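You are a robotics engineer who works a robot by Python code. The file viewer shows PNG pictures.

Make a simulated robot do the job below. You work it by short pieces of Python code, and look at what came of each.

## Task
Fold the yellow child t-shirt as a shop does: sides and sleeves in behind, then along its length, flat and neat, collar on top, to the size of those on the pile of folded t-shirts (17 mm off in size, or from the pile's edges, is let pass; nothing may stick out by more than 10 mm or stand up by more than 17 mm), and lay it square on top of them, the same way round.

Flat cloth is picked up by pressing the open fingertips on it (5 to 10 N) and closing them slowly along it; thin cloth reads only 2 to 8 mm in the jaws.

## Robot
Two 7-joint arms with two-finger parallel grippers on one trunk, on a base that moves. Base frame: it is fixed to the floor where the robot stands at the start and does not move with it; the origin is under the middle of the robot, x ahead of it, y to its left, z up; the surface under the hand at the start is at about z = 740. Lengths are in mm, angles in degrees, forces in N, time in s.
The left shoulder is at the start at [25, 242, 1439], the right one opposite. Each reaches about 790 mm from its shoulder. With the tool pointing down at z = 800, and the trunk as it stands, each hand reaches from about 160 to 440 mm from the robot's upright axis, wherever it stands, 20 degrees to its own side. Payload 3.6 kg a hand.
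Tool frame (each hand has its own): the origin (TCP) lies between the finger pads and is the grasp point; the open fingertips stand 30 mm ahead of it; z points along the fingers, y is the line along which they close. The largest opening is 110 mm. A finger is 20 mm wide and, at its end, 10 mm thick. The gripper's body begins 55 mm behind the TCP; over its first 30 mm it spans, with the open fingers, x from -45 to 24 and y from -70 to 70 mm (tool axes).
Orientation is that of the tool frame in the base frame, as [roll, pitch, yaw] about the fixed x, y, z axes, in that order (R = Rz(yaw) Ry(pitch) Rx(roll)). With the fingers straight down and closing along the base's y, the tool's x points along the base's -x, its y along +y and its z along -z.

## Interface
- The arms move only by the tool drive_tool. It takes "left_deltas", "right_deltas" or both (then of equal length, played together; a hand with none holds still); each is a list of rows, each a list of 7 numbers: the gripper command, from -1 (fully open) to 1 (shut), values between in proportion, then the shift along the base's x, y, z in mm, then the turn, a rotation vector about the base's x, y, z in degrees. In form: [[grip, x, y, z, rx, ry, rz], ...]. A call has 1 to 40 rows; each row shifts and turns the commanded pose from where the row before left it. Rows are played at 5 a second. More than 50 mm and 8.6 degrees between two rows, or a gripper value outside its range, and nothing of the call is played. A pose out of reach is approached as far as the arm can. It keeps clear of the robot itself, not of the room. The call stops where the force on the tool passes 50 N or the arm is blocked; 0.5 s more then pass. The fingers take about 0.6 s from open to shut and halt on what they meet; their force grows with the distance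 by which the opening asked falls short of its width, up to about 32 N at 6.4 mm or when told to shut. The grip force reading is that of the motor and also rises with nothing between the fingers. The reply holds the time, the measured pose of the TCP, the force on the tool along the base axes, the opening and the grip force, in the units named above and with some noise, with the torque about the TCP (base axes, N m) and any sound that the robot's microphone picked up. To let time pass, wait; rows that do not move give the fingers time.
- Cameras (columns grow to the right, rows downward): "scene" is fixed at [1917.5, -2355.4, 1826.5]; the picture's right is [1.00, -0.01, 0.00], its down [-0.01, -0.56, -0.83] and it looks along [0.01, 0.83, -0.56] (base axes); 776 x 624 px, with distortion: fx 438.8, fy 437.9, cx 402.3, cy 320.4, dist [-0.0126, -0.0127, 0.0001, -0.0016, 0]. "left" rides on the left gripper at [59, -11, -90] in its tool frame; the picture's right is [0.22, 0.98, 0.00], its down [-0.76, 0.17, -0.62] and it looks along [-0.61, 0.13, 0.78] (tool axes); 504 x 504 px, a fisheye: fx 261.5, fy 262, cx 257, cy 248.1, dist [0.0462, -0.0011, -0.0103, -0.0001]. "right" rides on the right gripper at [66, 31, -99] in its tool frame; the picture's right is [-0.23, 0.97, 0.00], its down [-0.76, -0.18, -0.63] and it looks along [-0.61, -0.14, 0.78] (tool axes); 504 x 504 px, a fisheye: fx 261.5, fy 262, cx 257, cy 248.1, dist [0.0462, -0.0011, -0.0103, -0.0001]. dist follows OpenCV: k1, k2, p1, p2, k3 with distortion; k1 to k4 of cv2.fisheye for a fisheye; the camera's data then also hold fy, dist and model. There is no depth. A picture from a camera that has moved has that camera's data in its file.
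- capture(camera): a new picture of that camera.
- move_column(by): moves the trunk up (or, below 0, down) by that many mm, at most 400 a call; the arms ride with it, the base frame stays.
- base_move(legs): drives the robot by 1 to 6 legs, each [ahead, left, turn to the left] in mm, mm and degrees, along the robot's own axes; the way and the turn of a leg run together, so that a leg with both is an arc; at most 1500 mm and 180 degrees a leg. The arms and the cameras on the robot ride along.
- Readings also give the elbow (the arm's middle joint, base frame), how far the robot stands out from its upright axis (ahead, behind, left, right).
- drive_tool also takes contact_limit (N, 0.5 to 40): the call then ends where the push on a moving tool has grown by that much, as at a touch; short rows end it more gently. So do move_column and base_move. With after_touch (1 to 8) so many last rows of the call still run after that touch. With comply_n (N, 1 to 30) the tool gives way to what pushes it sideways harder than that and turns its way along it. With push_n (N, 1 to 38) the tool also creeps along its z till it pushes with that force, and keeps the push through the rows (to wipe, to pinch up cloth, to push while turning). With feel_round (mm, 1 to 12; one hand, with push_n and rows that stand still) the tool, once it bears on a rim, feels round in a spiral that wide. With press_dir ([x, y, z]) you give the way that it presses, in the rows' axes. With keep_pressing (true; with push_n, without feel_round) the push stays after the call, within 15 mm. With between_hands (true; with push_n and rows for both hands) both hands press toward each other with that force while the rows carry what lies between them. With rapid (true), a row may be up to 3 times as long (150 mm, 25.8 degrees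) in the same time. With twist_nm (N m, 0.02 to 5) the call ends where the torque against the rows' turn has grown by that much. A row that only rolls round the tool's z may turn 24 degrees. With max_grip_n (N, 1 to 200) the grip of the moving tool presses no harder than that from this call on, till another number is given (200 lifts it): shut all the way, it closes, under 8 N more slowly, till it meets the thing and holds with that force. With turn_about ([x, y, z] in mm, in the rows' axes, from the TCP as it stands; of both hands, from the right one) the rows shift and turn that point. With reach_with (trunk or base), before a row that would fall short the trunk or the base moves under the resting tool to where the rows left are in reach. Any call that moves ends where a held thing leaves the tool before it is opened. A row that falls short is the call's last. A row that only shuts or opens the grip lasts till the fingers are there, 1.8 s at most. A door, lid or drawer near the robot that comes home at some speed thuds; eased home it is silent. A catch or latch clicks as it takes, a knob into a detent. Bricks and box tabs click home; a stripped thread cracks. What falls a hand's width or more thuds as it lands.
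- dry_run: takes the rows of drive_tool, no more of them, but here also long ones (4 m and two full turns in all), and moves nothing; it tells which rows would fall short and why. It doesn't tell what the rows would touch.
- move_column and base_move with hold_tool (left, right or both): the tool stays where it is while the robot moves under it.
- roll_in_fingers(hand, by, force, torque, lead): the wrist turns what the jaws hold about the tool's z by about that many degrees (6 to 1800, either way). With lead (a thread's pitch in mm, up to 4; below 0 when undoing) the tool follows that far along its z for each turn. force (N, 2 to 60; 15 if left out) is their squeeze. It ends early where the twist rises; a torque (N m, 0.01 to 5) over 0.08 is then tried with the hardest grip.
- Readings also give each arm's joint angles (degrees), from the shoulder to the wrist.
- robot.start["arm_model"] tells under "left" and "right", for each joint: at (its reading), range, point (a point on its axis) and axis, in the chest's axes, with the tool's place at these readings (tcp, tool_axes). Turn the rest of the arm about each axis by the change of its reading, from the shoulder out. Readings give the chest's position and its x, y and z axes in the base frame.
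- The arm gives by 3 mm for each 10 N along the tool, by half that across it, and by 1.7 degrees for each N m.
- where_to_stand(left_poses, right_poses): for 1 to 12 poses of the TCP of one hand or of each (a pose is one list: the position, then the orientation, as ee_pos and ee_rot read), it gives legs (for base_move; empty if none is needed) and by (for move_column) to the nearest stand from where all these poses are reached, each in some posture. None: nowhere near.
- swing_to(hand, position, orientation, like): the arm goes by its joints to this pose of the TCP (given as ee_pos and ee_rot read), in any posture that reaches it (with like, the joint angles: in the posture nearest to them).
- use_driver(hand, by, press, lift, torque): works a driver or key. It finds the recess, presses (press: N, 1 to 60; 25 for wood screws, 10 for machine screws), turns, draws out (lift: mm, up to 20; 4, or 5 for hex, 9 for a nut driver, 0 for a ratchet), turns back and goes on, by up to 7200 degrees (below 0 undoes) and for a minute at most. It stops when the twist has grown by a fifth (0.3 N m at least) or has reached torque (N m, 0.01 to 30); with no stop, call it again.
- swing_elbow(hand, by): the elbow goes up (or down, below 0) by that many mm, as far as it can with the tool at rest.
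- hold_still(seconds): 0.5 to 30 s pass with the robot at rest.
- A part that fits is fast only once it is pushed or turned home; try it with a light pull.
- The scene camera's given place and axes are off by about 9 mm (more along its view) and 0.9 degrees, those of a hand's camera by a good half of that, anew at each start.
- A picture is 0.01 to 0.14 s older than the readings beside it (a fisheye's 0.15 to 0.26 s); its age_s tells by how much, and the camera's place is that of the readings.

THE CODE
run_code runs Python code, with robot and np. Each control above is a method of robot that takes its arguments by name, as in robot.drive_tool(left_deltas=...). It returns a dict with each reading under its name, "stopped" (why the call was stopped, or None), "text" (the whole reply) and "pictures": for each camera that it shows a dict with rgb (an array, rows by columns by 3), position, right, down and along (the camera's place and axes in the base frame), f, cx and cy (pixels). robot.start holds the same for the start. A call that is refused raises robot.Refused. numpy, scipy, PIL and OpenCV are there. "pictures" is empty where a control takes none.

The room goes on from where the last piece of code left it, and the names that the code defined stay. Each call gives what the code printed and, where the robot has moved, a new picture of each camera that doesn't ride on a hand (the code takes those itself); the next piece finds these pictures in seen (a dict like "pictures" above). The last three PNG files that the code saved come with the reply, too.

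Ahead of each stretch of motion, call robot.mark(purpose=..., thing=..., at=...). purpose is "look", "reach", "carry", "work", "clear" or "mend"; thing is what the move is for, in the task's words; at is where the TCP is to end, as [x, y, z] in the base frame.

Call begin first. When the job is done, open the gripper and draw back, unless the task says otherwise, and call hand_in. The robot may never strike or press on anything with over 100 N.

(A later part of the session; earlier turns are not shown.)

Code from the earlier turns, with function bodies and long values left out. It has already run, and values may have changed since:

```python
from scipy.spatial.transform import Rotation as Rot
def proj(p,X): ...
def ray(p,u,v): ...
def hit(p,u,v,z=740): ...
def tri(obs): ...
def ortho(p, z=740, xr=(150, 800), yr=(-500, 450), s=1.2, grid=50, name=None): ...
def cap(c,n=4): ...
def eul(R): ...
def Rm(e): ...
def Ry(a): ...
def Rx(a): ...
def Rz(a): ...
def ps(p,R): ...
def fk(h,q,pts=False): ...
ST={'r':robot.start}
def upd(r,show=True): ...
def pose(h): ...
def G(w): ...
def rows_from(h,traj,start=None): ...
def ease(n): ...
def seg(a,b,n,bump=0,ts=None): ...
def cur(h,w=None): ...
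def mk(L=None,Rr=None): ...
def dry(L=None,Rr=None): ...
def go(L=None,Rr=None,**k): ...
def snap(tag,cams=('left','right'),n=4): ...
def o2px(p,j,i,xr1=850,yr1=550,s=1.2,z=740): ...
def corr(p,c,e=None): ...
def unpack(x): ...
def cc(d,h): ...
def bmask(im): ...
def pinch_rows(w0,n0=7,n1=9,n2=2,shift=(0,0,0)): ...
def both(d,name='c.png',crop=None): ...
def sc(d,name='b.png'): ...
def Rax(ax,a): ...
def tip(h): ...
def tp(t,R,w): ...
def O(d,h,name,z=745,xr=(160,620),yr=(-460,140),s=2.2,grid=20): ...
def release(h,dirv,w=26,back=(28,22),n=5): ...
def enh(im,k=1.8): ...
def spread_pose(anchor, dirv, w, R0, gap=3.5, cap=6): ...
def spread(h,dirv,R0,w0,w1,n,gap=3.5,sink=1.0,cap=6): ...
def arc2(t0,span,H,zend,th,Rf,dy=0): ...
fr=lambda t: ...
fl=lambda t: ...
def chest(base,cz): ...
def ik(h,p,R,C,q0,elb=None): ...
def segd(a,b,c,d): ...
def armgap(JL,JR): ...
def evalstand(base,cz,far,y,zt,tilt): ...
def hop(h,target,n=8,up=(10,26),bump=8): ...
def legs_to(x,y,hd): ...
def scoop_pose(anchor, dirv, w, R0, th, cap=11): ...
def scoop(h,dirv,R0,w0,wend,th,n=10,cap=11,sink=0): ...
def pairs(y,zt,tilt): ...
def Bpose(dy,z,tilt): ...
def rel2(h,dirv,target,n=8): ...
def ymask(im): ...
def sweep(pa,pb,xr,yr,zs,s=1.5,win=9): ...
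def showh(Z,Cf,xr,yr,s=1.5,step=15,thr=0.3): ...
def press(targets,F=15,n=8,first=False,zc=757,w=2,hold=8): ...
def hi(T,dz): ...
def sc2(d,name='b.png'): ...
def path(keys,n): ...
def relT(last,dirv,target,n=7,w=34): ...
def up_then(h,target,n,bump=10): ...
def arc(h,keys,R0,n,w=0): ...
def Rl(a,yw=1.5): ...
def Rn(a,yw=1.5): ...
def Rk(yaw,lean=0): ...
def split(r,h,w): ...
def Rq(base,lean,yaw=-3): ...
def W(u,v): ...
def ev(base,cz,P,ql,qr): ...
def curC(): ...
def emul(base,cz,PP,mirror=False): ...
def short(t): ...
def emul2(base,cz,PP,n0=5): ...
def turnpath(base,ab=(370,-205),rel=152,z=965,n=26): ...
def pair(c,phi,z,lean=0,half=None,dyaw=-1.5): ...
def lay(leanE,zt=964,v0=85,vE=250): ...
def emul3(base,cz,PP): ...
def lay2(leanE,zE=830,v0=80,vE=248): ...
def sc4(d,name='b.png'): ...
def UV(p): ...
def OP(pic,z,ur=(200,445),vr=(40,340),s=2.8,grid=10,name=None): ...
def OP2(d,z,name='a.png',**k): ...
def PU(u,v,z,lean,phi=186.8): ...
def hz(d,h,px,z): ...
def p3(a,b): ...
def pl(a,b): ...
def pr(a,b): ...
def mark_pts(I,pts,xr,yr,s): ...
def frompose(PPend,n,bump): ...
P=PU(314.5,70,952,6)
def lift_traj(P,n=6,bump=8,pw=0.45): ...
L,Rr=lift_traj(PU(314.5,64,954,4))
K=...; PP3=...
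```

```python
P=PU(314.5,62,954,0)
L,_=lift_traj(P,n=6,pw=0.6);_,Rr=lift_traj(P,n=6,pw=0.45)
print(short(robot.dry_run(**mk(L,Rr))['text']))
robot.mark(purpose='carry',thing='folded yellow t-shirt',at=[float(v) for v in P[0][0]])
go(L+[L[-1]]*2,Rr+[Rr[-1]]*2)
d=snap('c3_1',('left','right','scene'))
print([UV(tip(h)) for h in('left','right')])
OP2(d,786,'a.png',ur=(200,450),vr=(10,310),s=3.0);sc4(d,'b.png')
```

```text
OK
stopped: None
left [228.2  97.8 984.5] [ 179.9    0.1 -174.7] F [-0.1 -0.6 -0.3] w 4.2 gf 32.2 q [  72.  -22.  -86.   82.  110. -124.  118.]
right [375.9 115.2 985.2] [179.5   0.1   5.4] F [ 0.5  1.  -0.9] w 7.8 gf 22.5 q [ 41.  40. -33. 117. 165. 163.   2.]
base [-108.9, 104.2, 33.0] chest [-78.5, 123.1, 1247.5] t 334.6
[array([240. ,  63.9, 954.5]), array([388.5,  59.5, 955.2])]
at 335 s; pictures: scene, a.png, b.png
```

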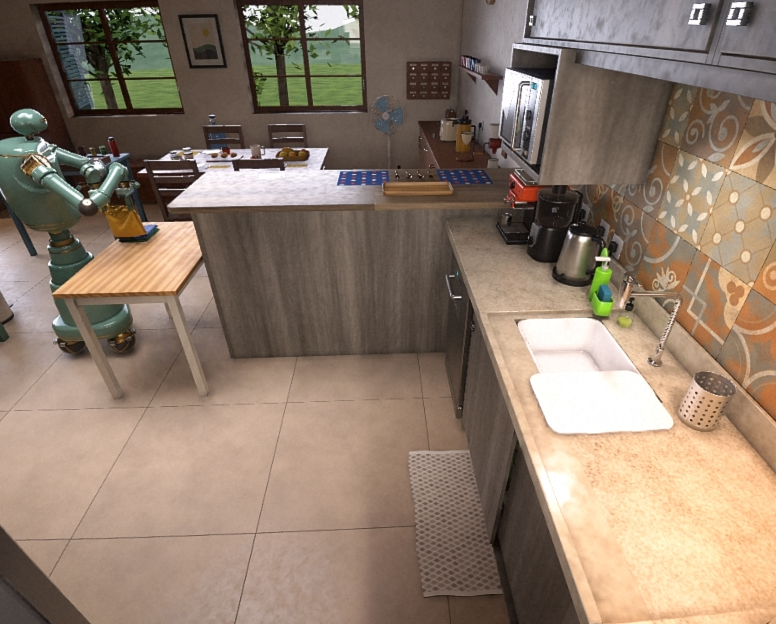

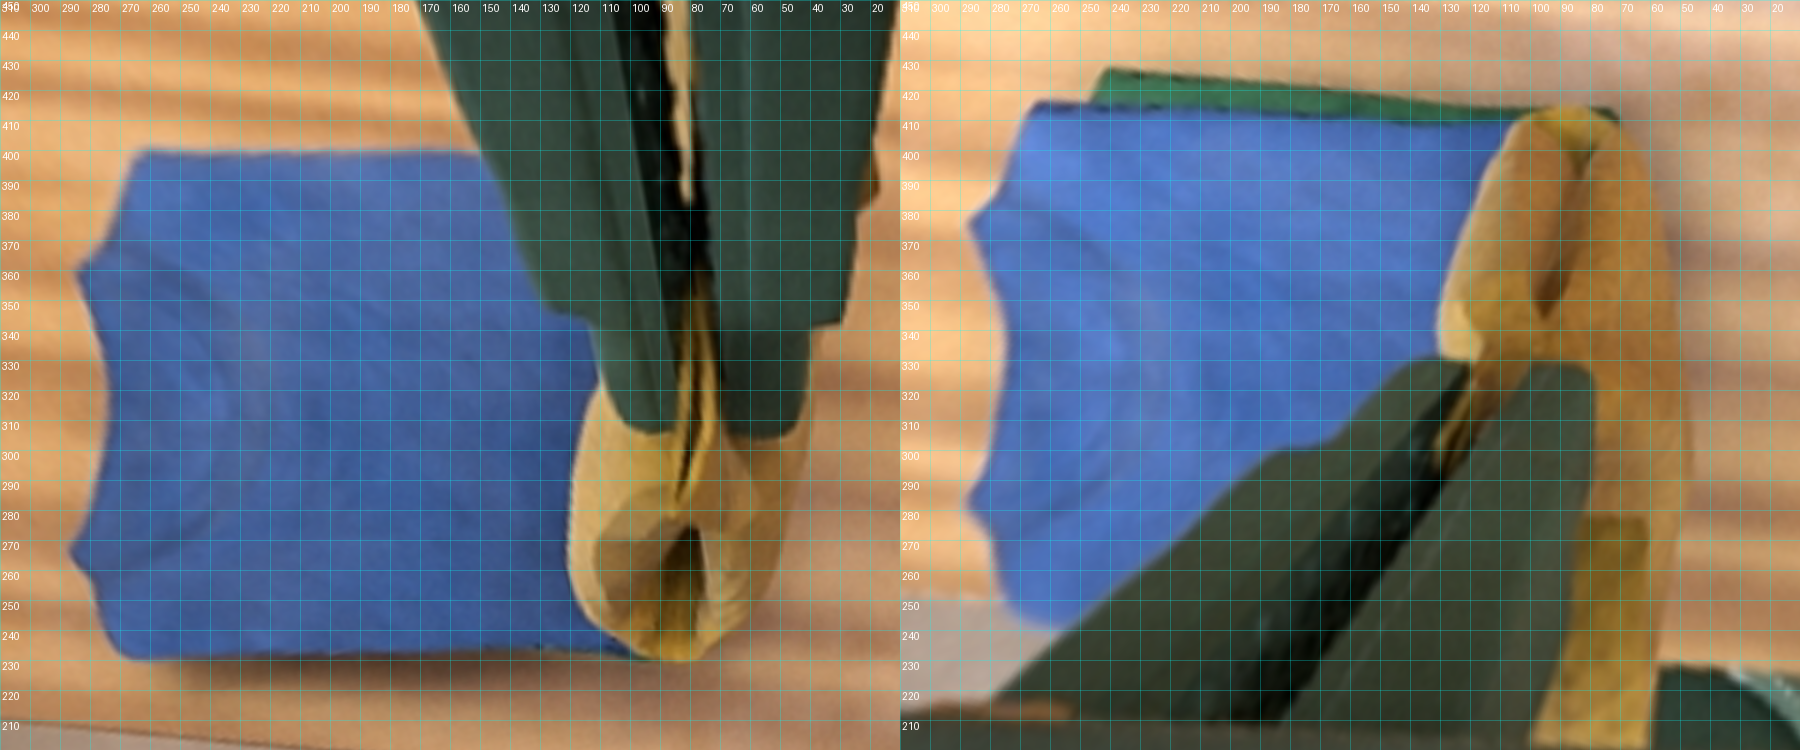

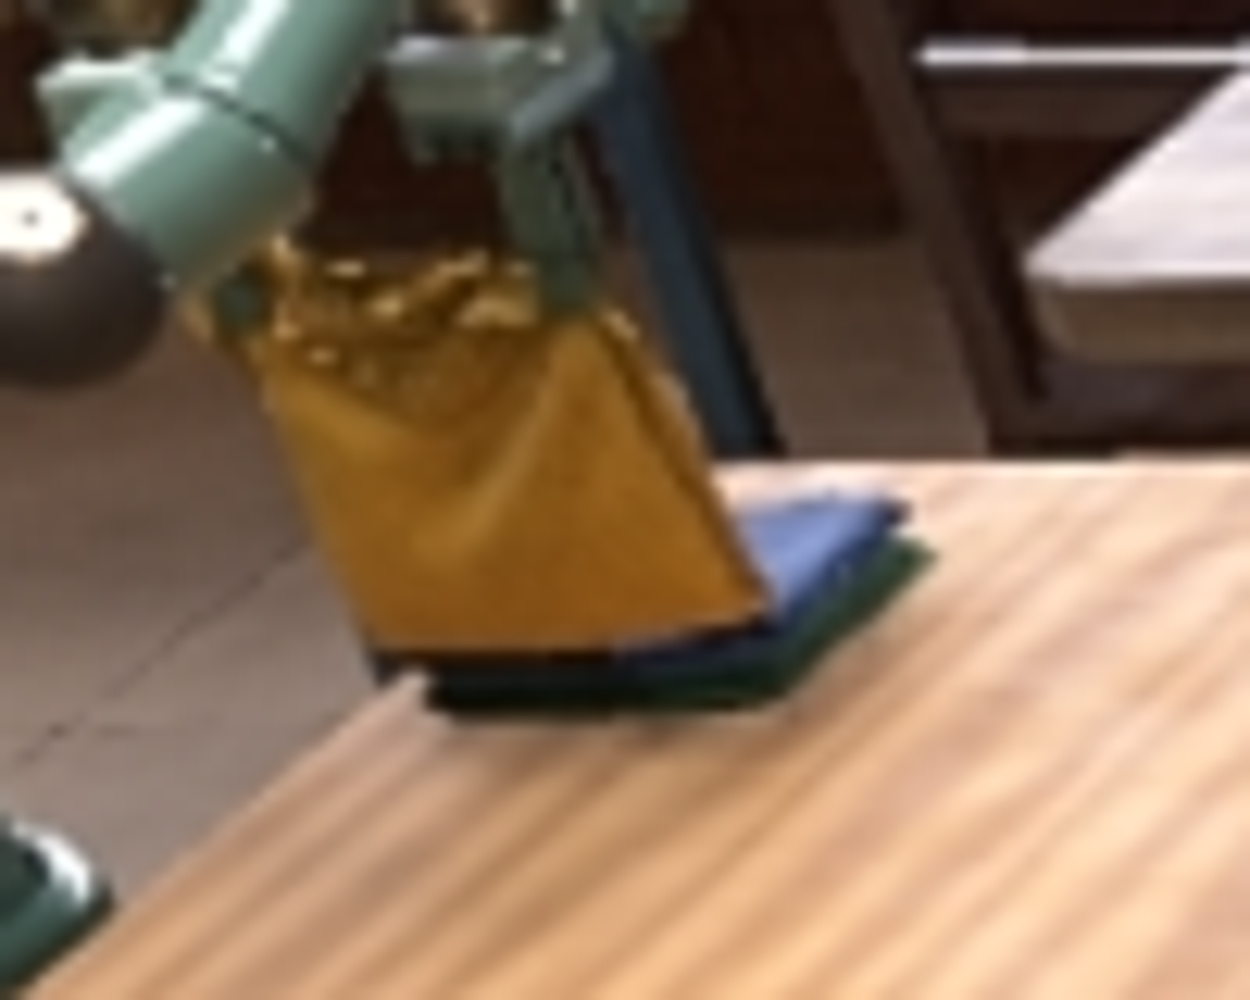

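```python
K=[(314.5,62,954,0),(315,64,941,2),(316,90,931,8),(318,127,920,15),(320,158,902,21),(322,190,877,26),(323,218,850,29)]
KK=path(K,14);PP3=[PU(*k) for k in KK]
print(KK.round(0))
print(short(robot.dry_run(**mk([p[0] for p in PP3],[p[1] for p in PP3]))['text']))
# emulate the finish at a lower trunk
def emul_finish(dz,fin):
    base=ST['r']['robot x, y, heading'];cz=ST['r']['chest position'][2]+dz
    pre=[PU(k[0],k[1],k[2]+dz,k[3]) for k in KK]
    return short(emul3(base,cz,pre+[PU(*f) for f in fin]))
for dz in (-35,-45,-60):
    for lean in (30,35,40):
        print(dz,lean,emul_finish(dz,[(323.5,230,800,(29+lean)/2),(323.5,240,790,lean),(323.5,250,784,lean)]))
```

```text
[[315.  63. 945.   1.]
 [315.  67. 938.   3.]
 [316.  81. 934.   6.]
 [316.  96. 929.   9.]
 [317. 112. 925.  12.]
 [318. 127. 920.  15.]
 [319. 143. 912.  18.]
 [320. 157. 902.  21.]
 [321. 171. 893.  23.]
 [322. 184. 882.  25.]
 [322. 195. 873.  27.]
 [323. 204. 864.  28.]
 [323. 212. 856.  28.]
 [323. 218. 850.  29.]]
OK
-35 30 OK
-35 35 r[17] (1 is at the shoulder) 9.0
-35 40 r[16,17] the arm is stretched 9.0
-45 30 OK
-45 35 OK
-45 40 r[16,17] (1 is at the shoulder) 5.0
-60 30 OK
-60 35 OK
-60 40 r[17] (1 is at the shoulder) 8.0
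at 335 s; pictures: scene
```

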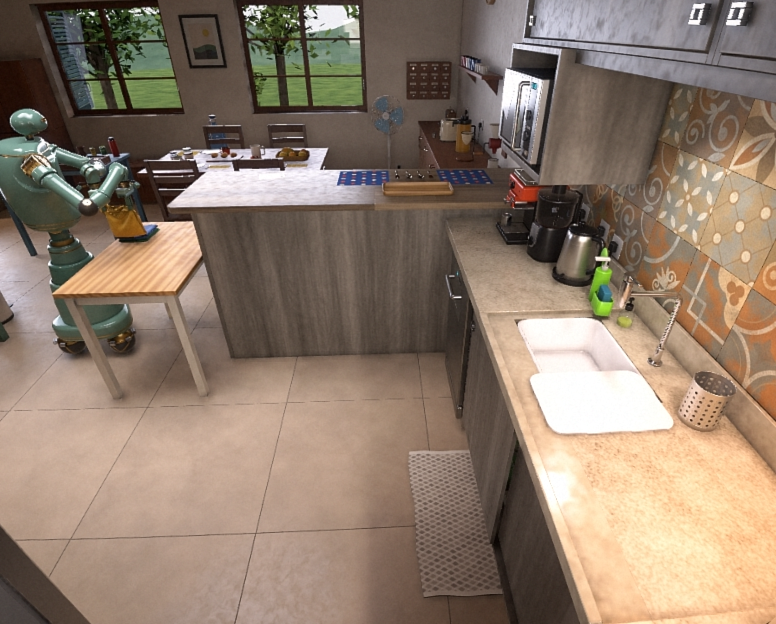

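```python
robot.mark(purpose='carry',thing='folded yellow t-shirt',at=[float(v) for v in PP3[-1][0][0]])
go([p[0] for p in PP3[:9]],[p[1] for p in PP3[:9]])
d=snap('c3_2',('left','right','scene'))
print([UV(tip(h)) for h in('left','right')])
OP2(d,777,'a.png',ur=(200,450),vr=(10,310),s=3.0);sc4(d,'b.png');both(d,'c.png')
```

```text
stopped: None
left [217.2 218.9 920. ] [-157.1    0.3 -174.7] F [-0.2 -1.2 -0.5] w 4.2 gf 31.9 q [  51.    8.  -69.  100.   95. -107.   85.]
right [365.4 236.2 920. ] [156.7  -0.8   5.3] F [ 0.1  0.7 -0.5] w 7.8 gf 22.4 q [ 62.  16. -67.  79. 158. 164.   8.]
base [-108.9, 104.2, 33.0] chest [-78.6, 123.0, 1247.9] t 337.2
[array([246.1, 173.6, 892.4]), array([395.4, 169.1, 892.4])]
at 338 s; pictures: scene, a.png, b.png, c.png
```

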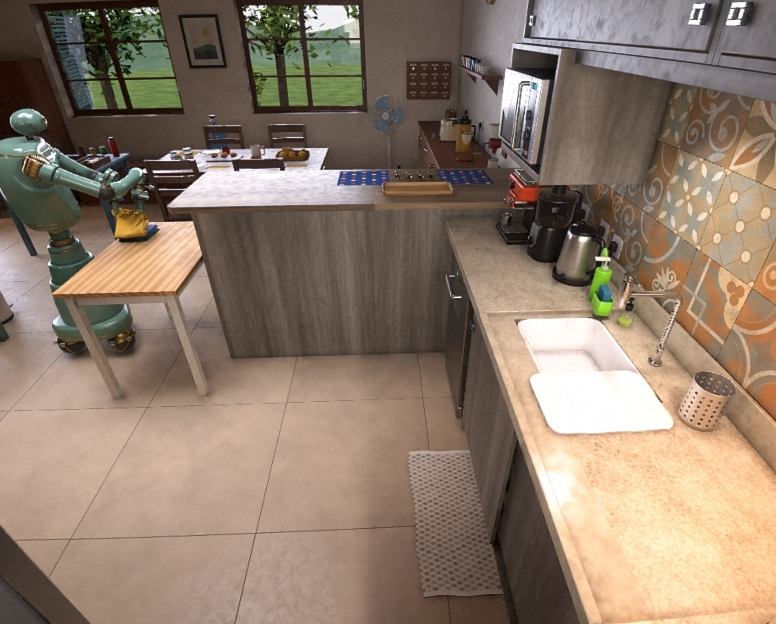

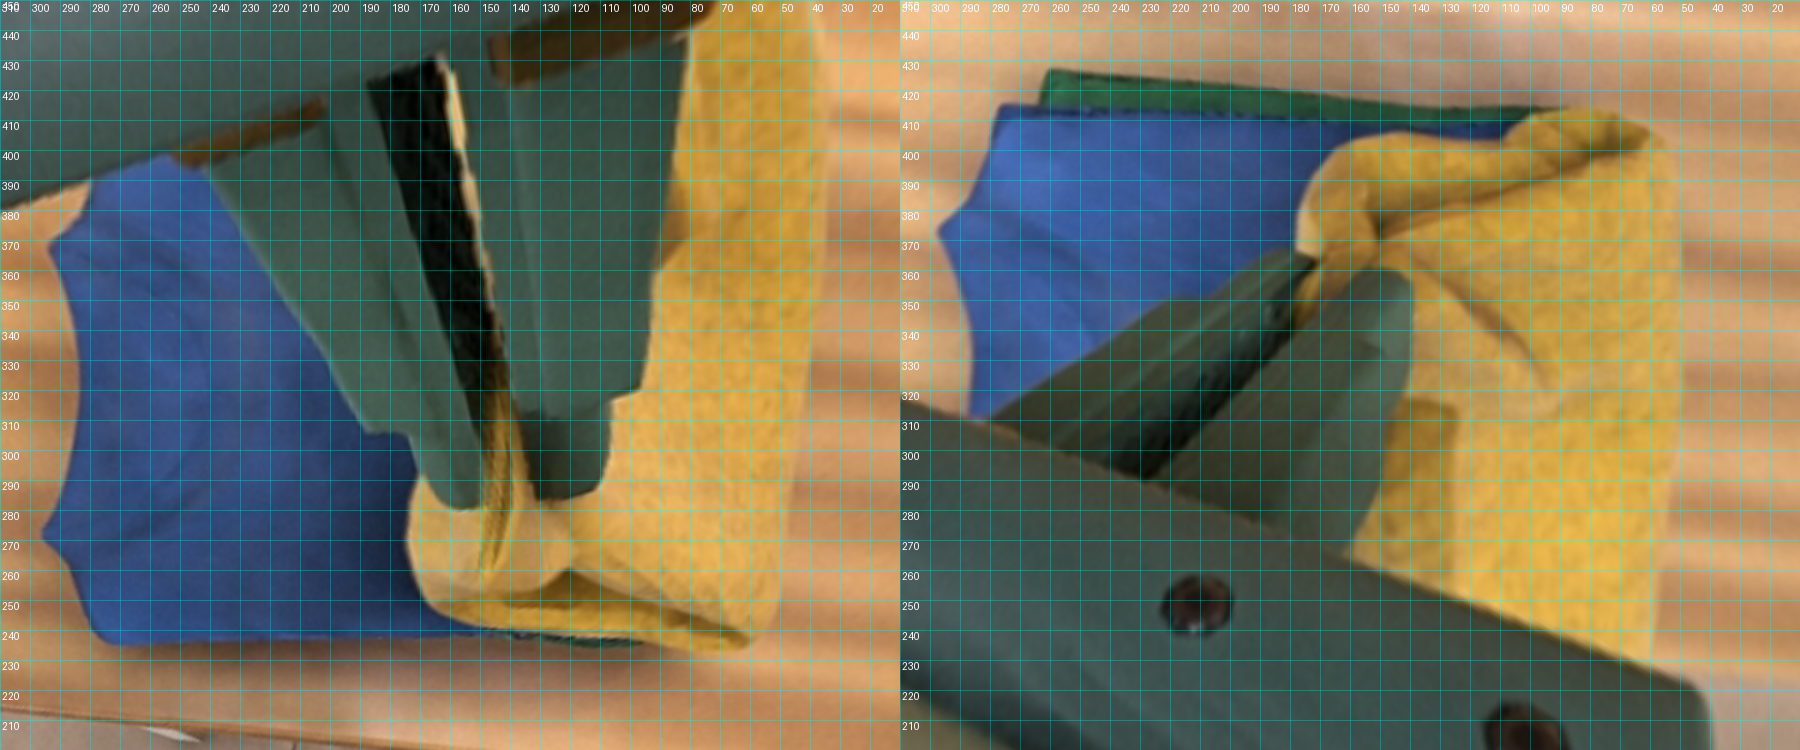

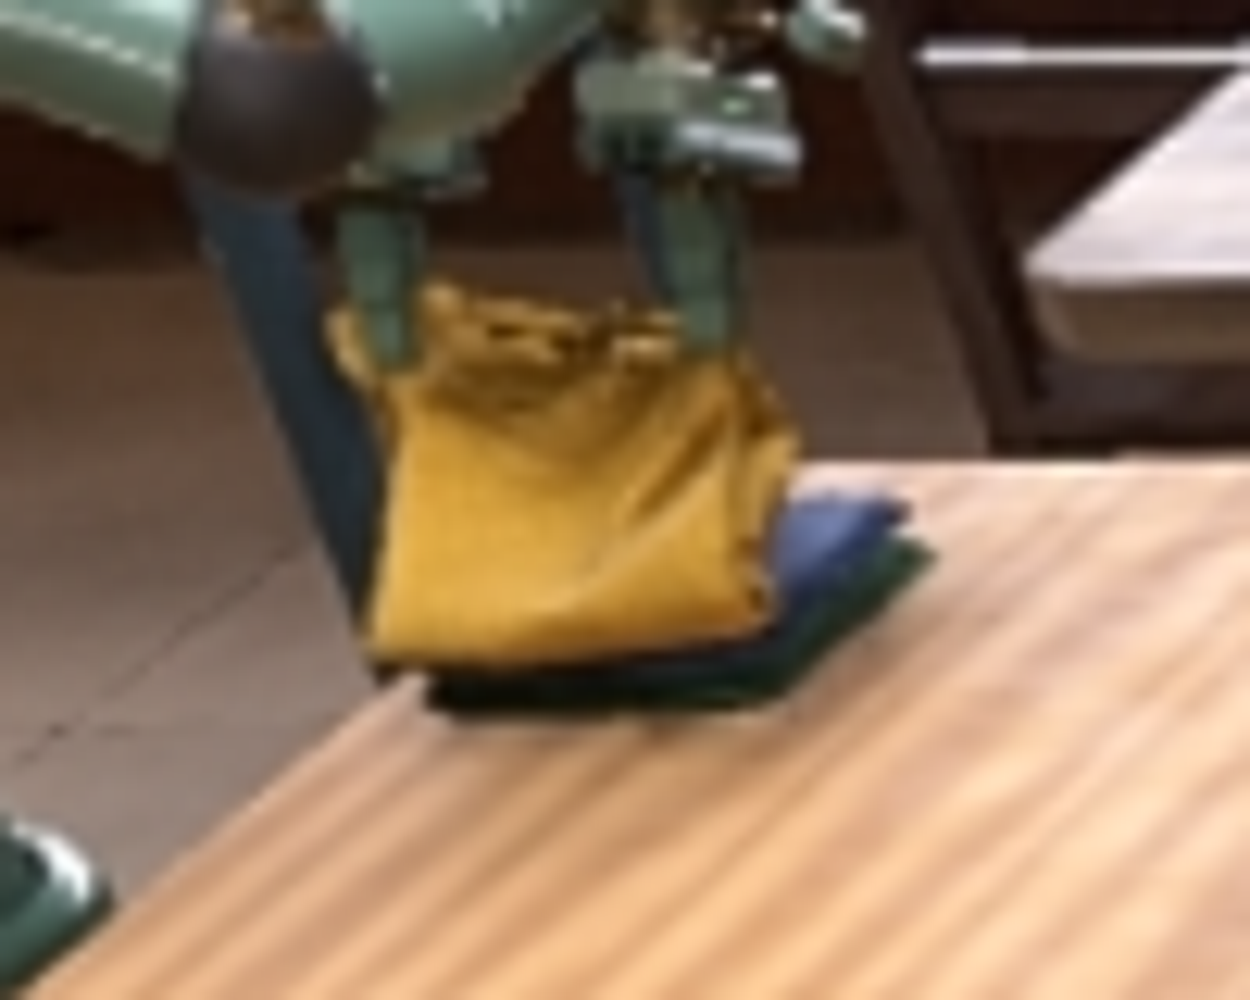

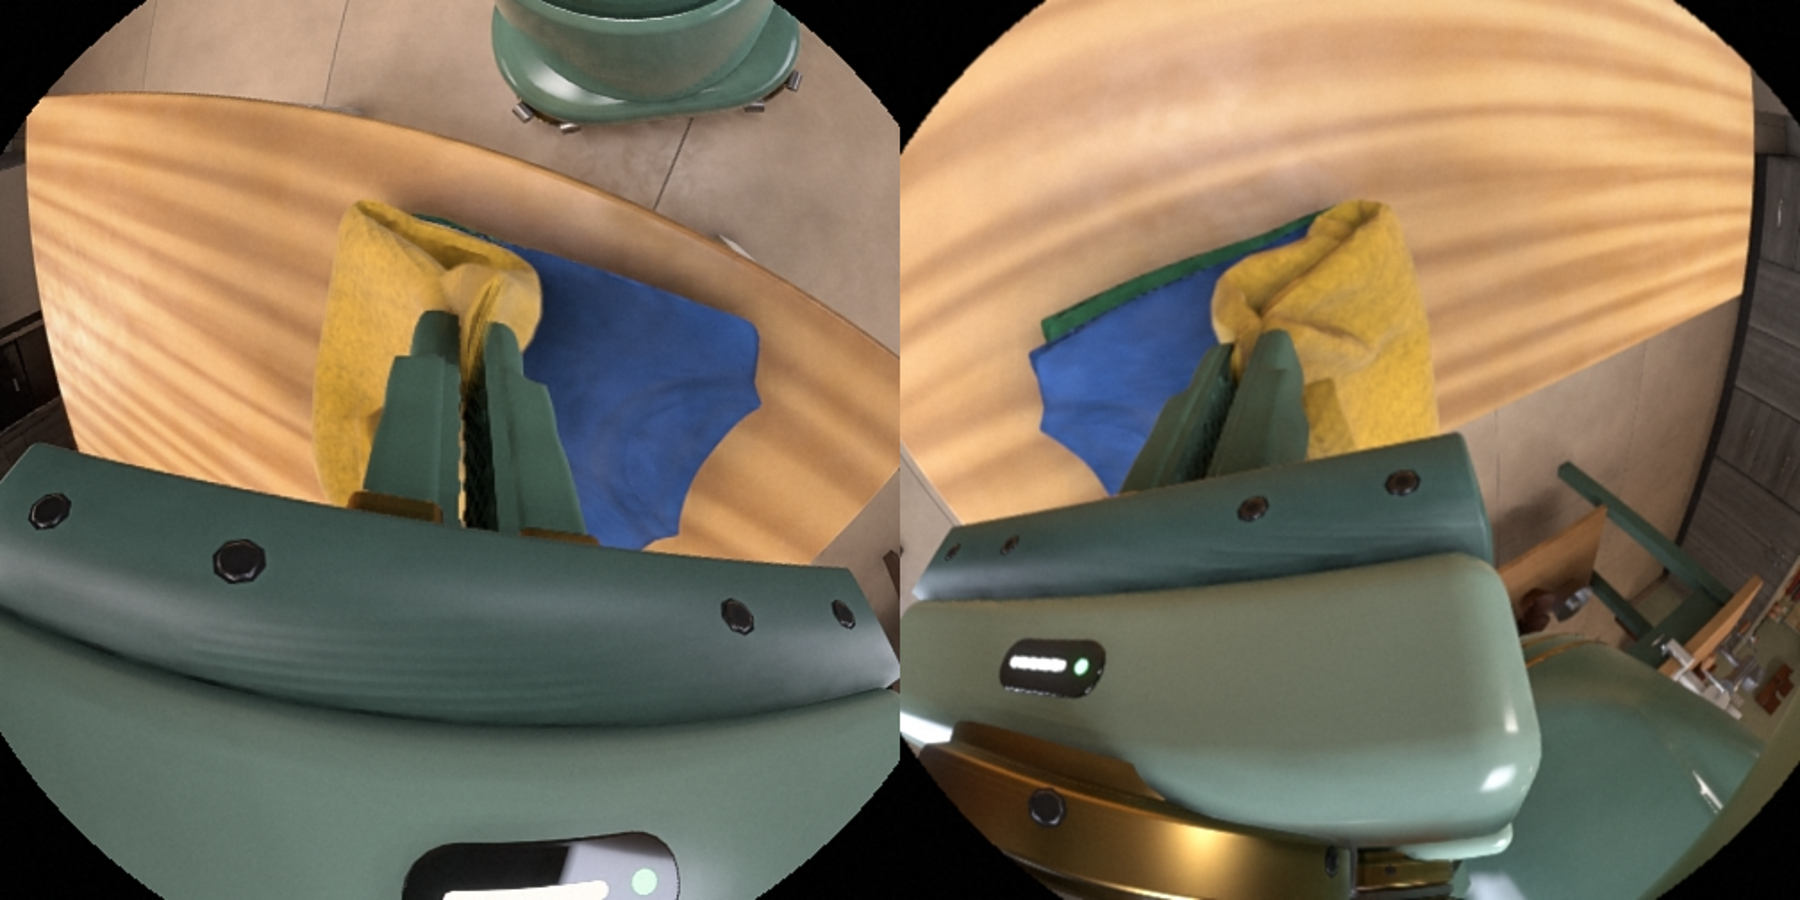

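```python
K=[(321,171,893,23),(322,192,876,26),(323,220,852,29)]
KK2=path(K,5);PP4=[PU(*k) for k in KK2]
print(short(robot.dry_run(**mk([p[0] for p in PP4],[p[1] for p in PP4]))['text']))
robot.mark(purpose='carry',thing='folded yellow t-shirt',at=[float(v) for v in PU(323,220,807,29)[0][0]])
go([p[0] for p in PP4],[p[1] for p in PP4])
d0=snap('c3_3',('left','right'))
upd(robot.move_column(by=-45))
d=snap('c3_4',('left','right','scene'))
print([UV(tip(h)) for h in('left','right')])
OP2(d,783,'a.png',ur=(200,450),vr=(20,320),s=3.0);sc4(d,'b.png');both(d,'c.png')
```

```text
OK
stopped: None
left [211.8 270.  877.9] [-150.7    0.9 -174.4] F [-0.1 -1.3 -0.7] w 4.2 gf 31.9 q [ 44.  15. -63.  96.  94. -99.  67.]
right [359.8 287.8 878.4] [151.3  -0.7   5.3] F [ 0.3  0.7 -0.9] w 7.8 gf 22.7 q [ 60.  -2. -61.  52. 150. 154.   6.]
base [-108.9, 104.2, 33.0] chest [-78.7, 122.7, 1248.5] t 339.2
stopped: None
left [211.5 270.5 833.7] [-150.8    0.9 -174.3] F [-0.5 -1.  -0.1] w 4.2 gf 32.8 q [ 57.  20. -79.  99.  96. -83.  68.]
right [359.3 288.5 834.4] [150.9  -0.7   5.8] F [0.2 1.  0. ] w 7.8 gf 22.8 q [ 59.  -1. -59.  57. 138. 164.  -3.]
base [-109.0, 104.2, 33.0] chest [-68.8, 129.4, 1203.7] t 340.6
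[array([248.1, 222.5, 807.5]), array([396.9, 219. , 808.2])]
at 341 s; pictures: scene, a.png, b.png, c.png
```

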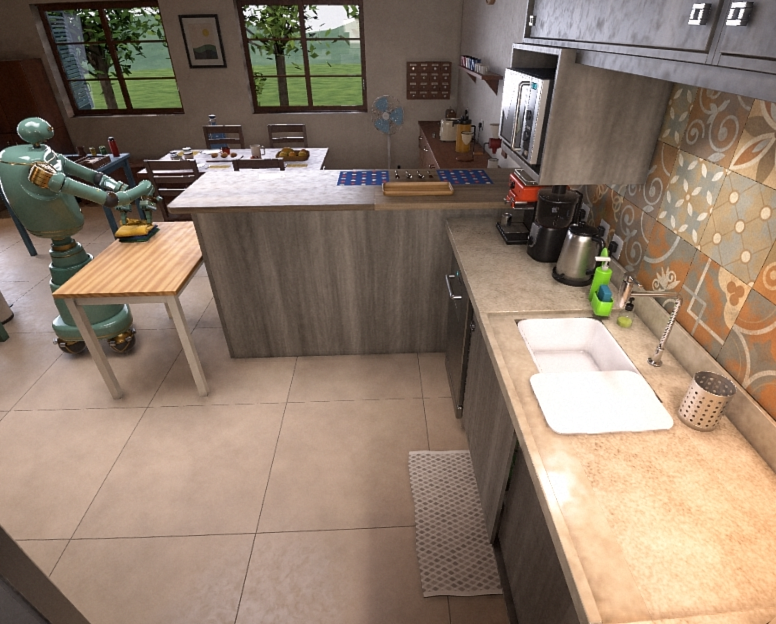

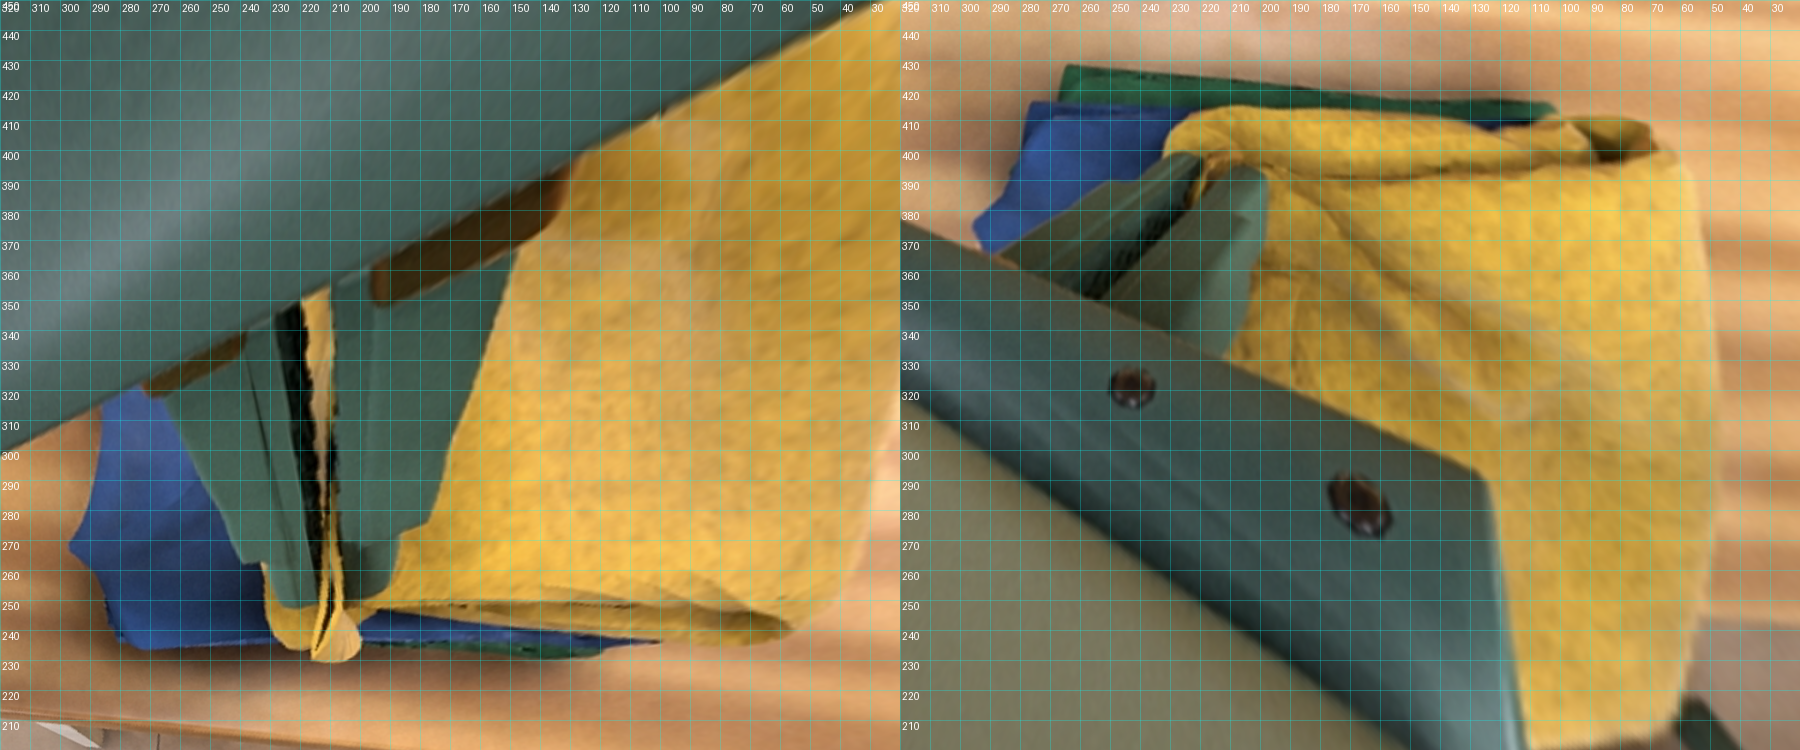

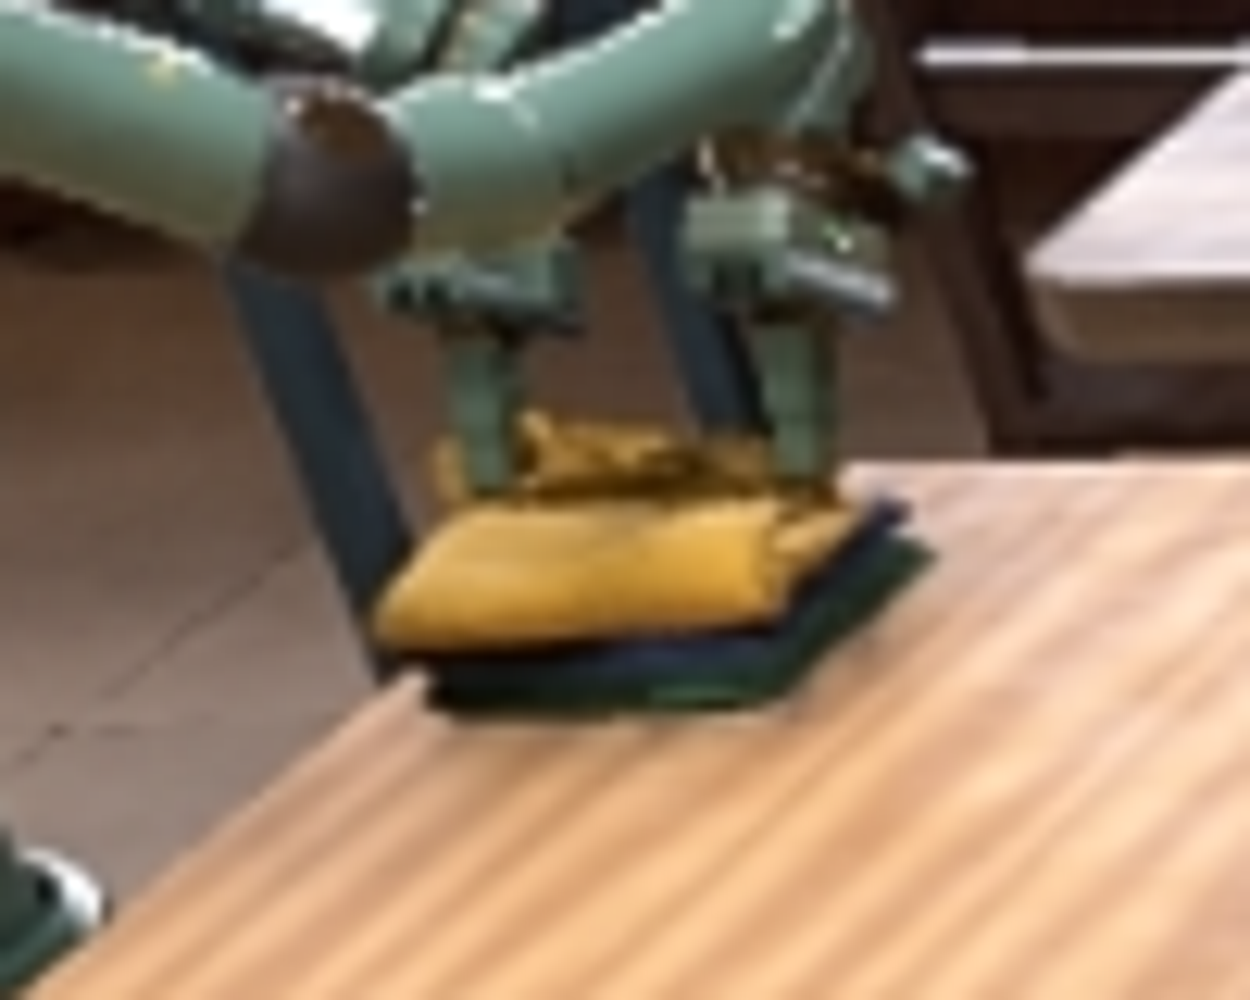

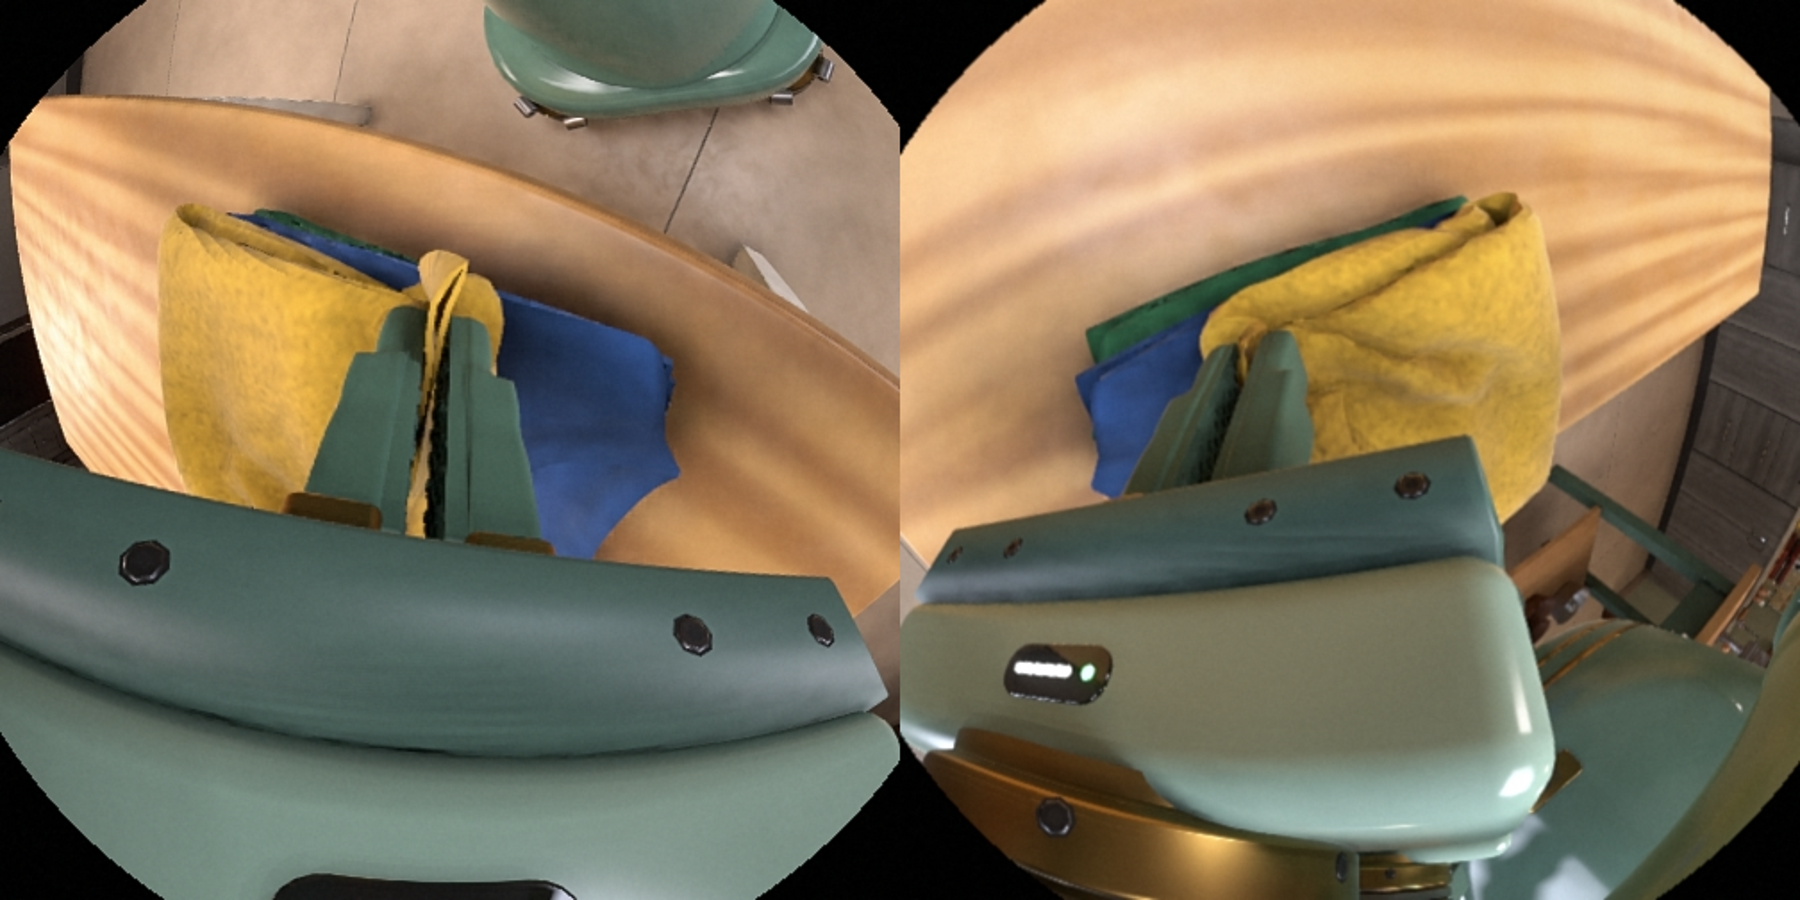

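```python
K=[(322.5,220.7,808,29),(323.3,232,800,31),(324,243,793,33)]
KK3=path(K,5);PP5=[PU(*k) for k in KK3]
t=short(robot.dry_run(**mk([p[0] for p in PP5],[p[1] for p in PP5]))['text']);print(t)
if t=='OK':
    robot.mark(purpose='carry',thing='folded yellow t-shirt',at=[float(v) for v in PP5[-1][0][0]])
    go([p[0] for p in PP5],[p[1] for p in PP5])
    d=snap('c3_5',('left','right','scene'))
    print([UV(tip(h)) for h in('left','right')])
    OP2(d,783,'a.png',ur=(200,450),vr=(20,320),s=3.0);sc4(d,'b.png');both(d,'c.png')
```

```text
OK
stopped: None
left [209.9 292.7 819.7] [-146.3    0.8 -174.8] F [-0.3 -3.9  4.4] w 4.2 gf 32.3 q [ 54.  23. -76.  96. 100. -80.  57.]
right [358.  311.3 820.4] [146.4  -0.8   5.3] F [ 0.3 -3.9  8.3] w 8.7 gf 25.7 q [ 61. -14. -48.  33. 136. 148.   3.]
base [-108.9, 104.1, 33.0] chest [-69.2, 128.8, 1203.9] t 342.1
[array([249.4, 242.7, 794.7]), array([398.7, 239.8, 795.4])]
at 342 s; pictures: scene, a.png, b.png, c.png
```

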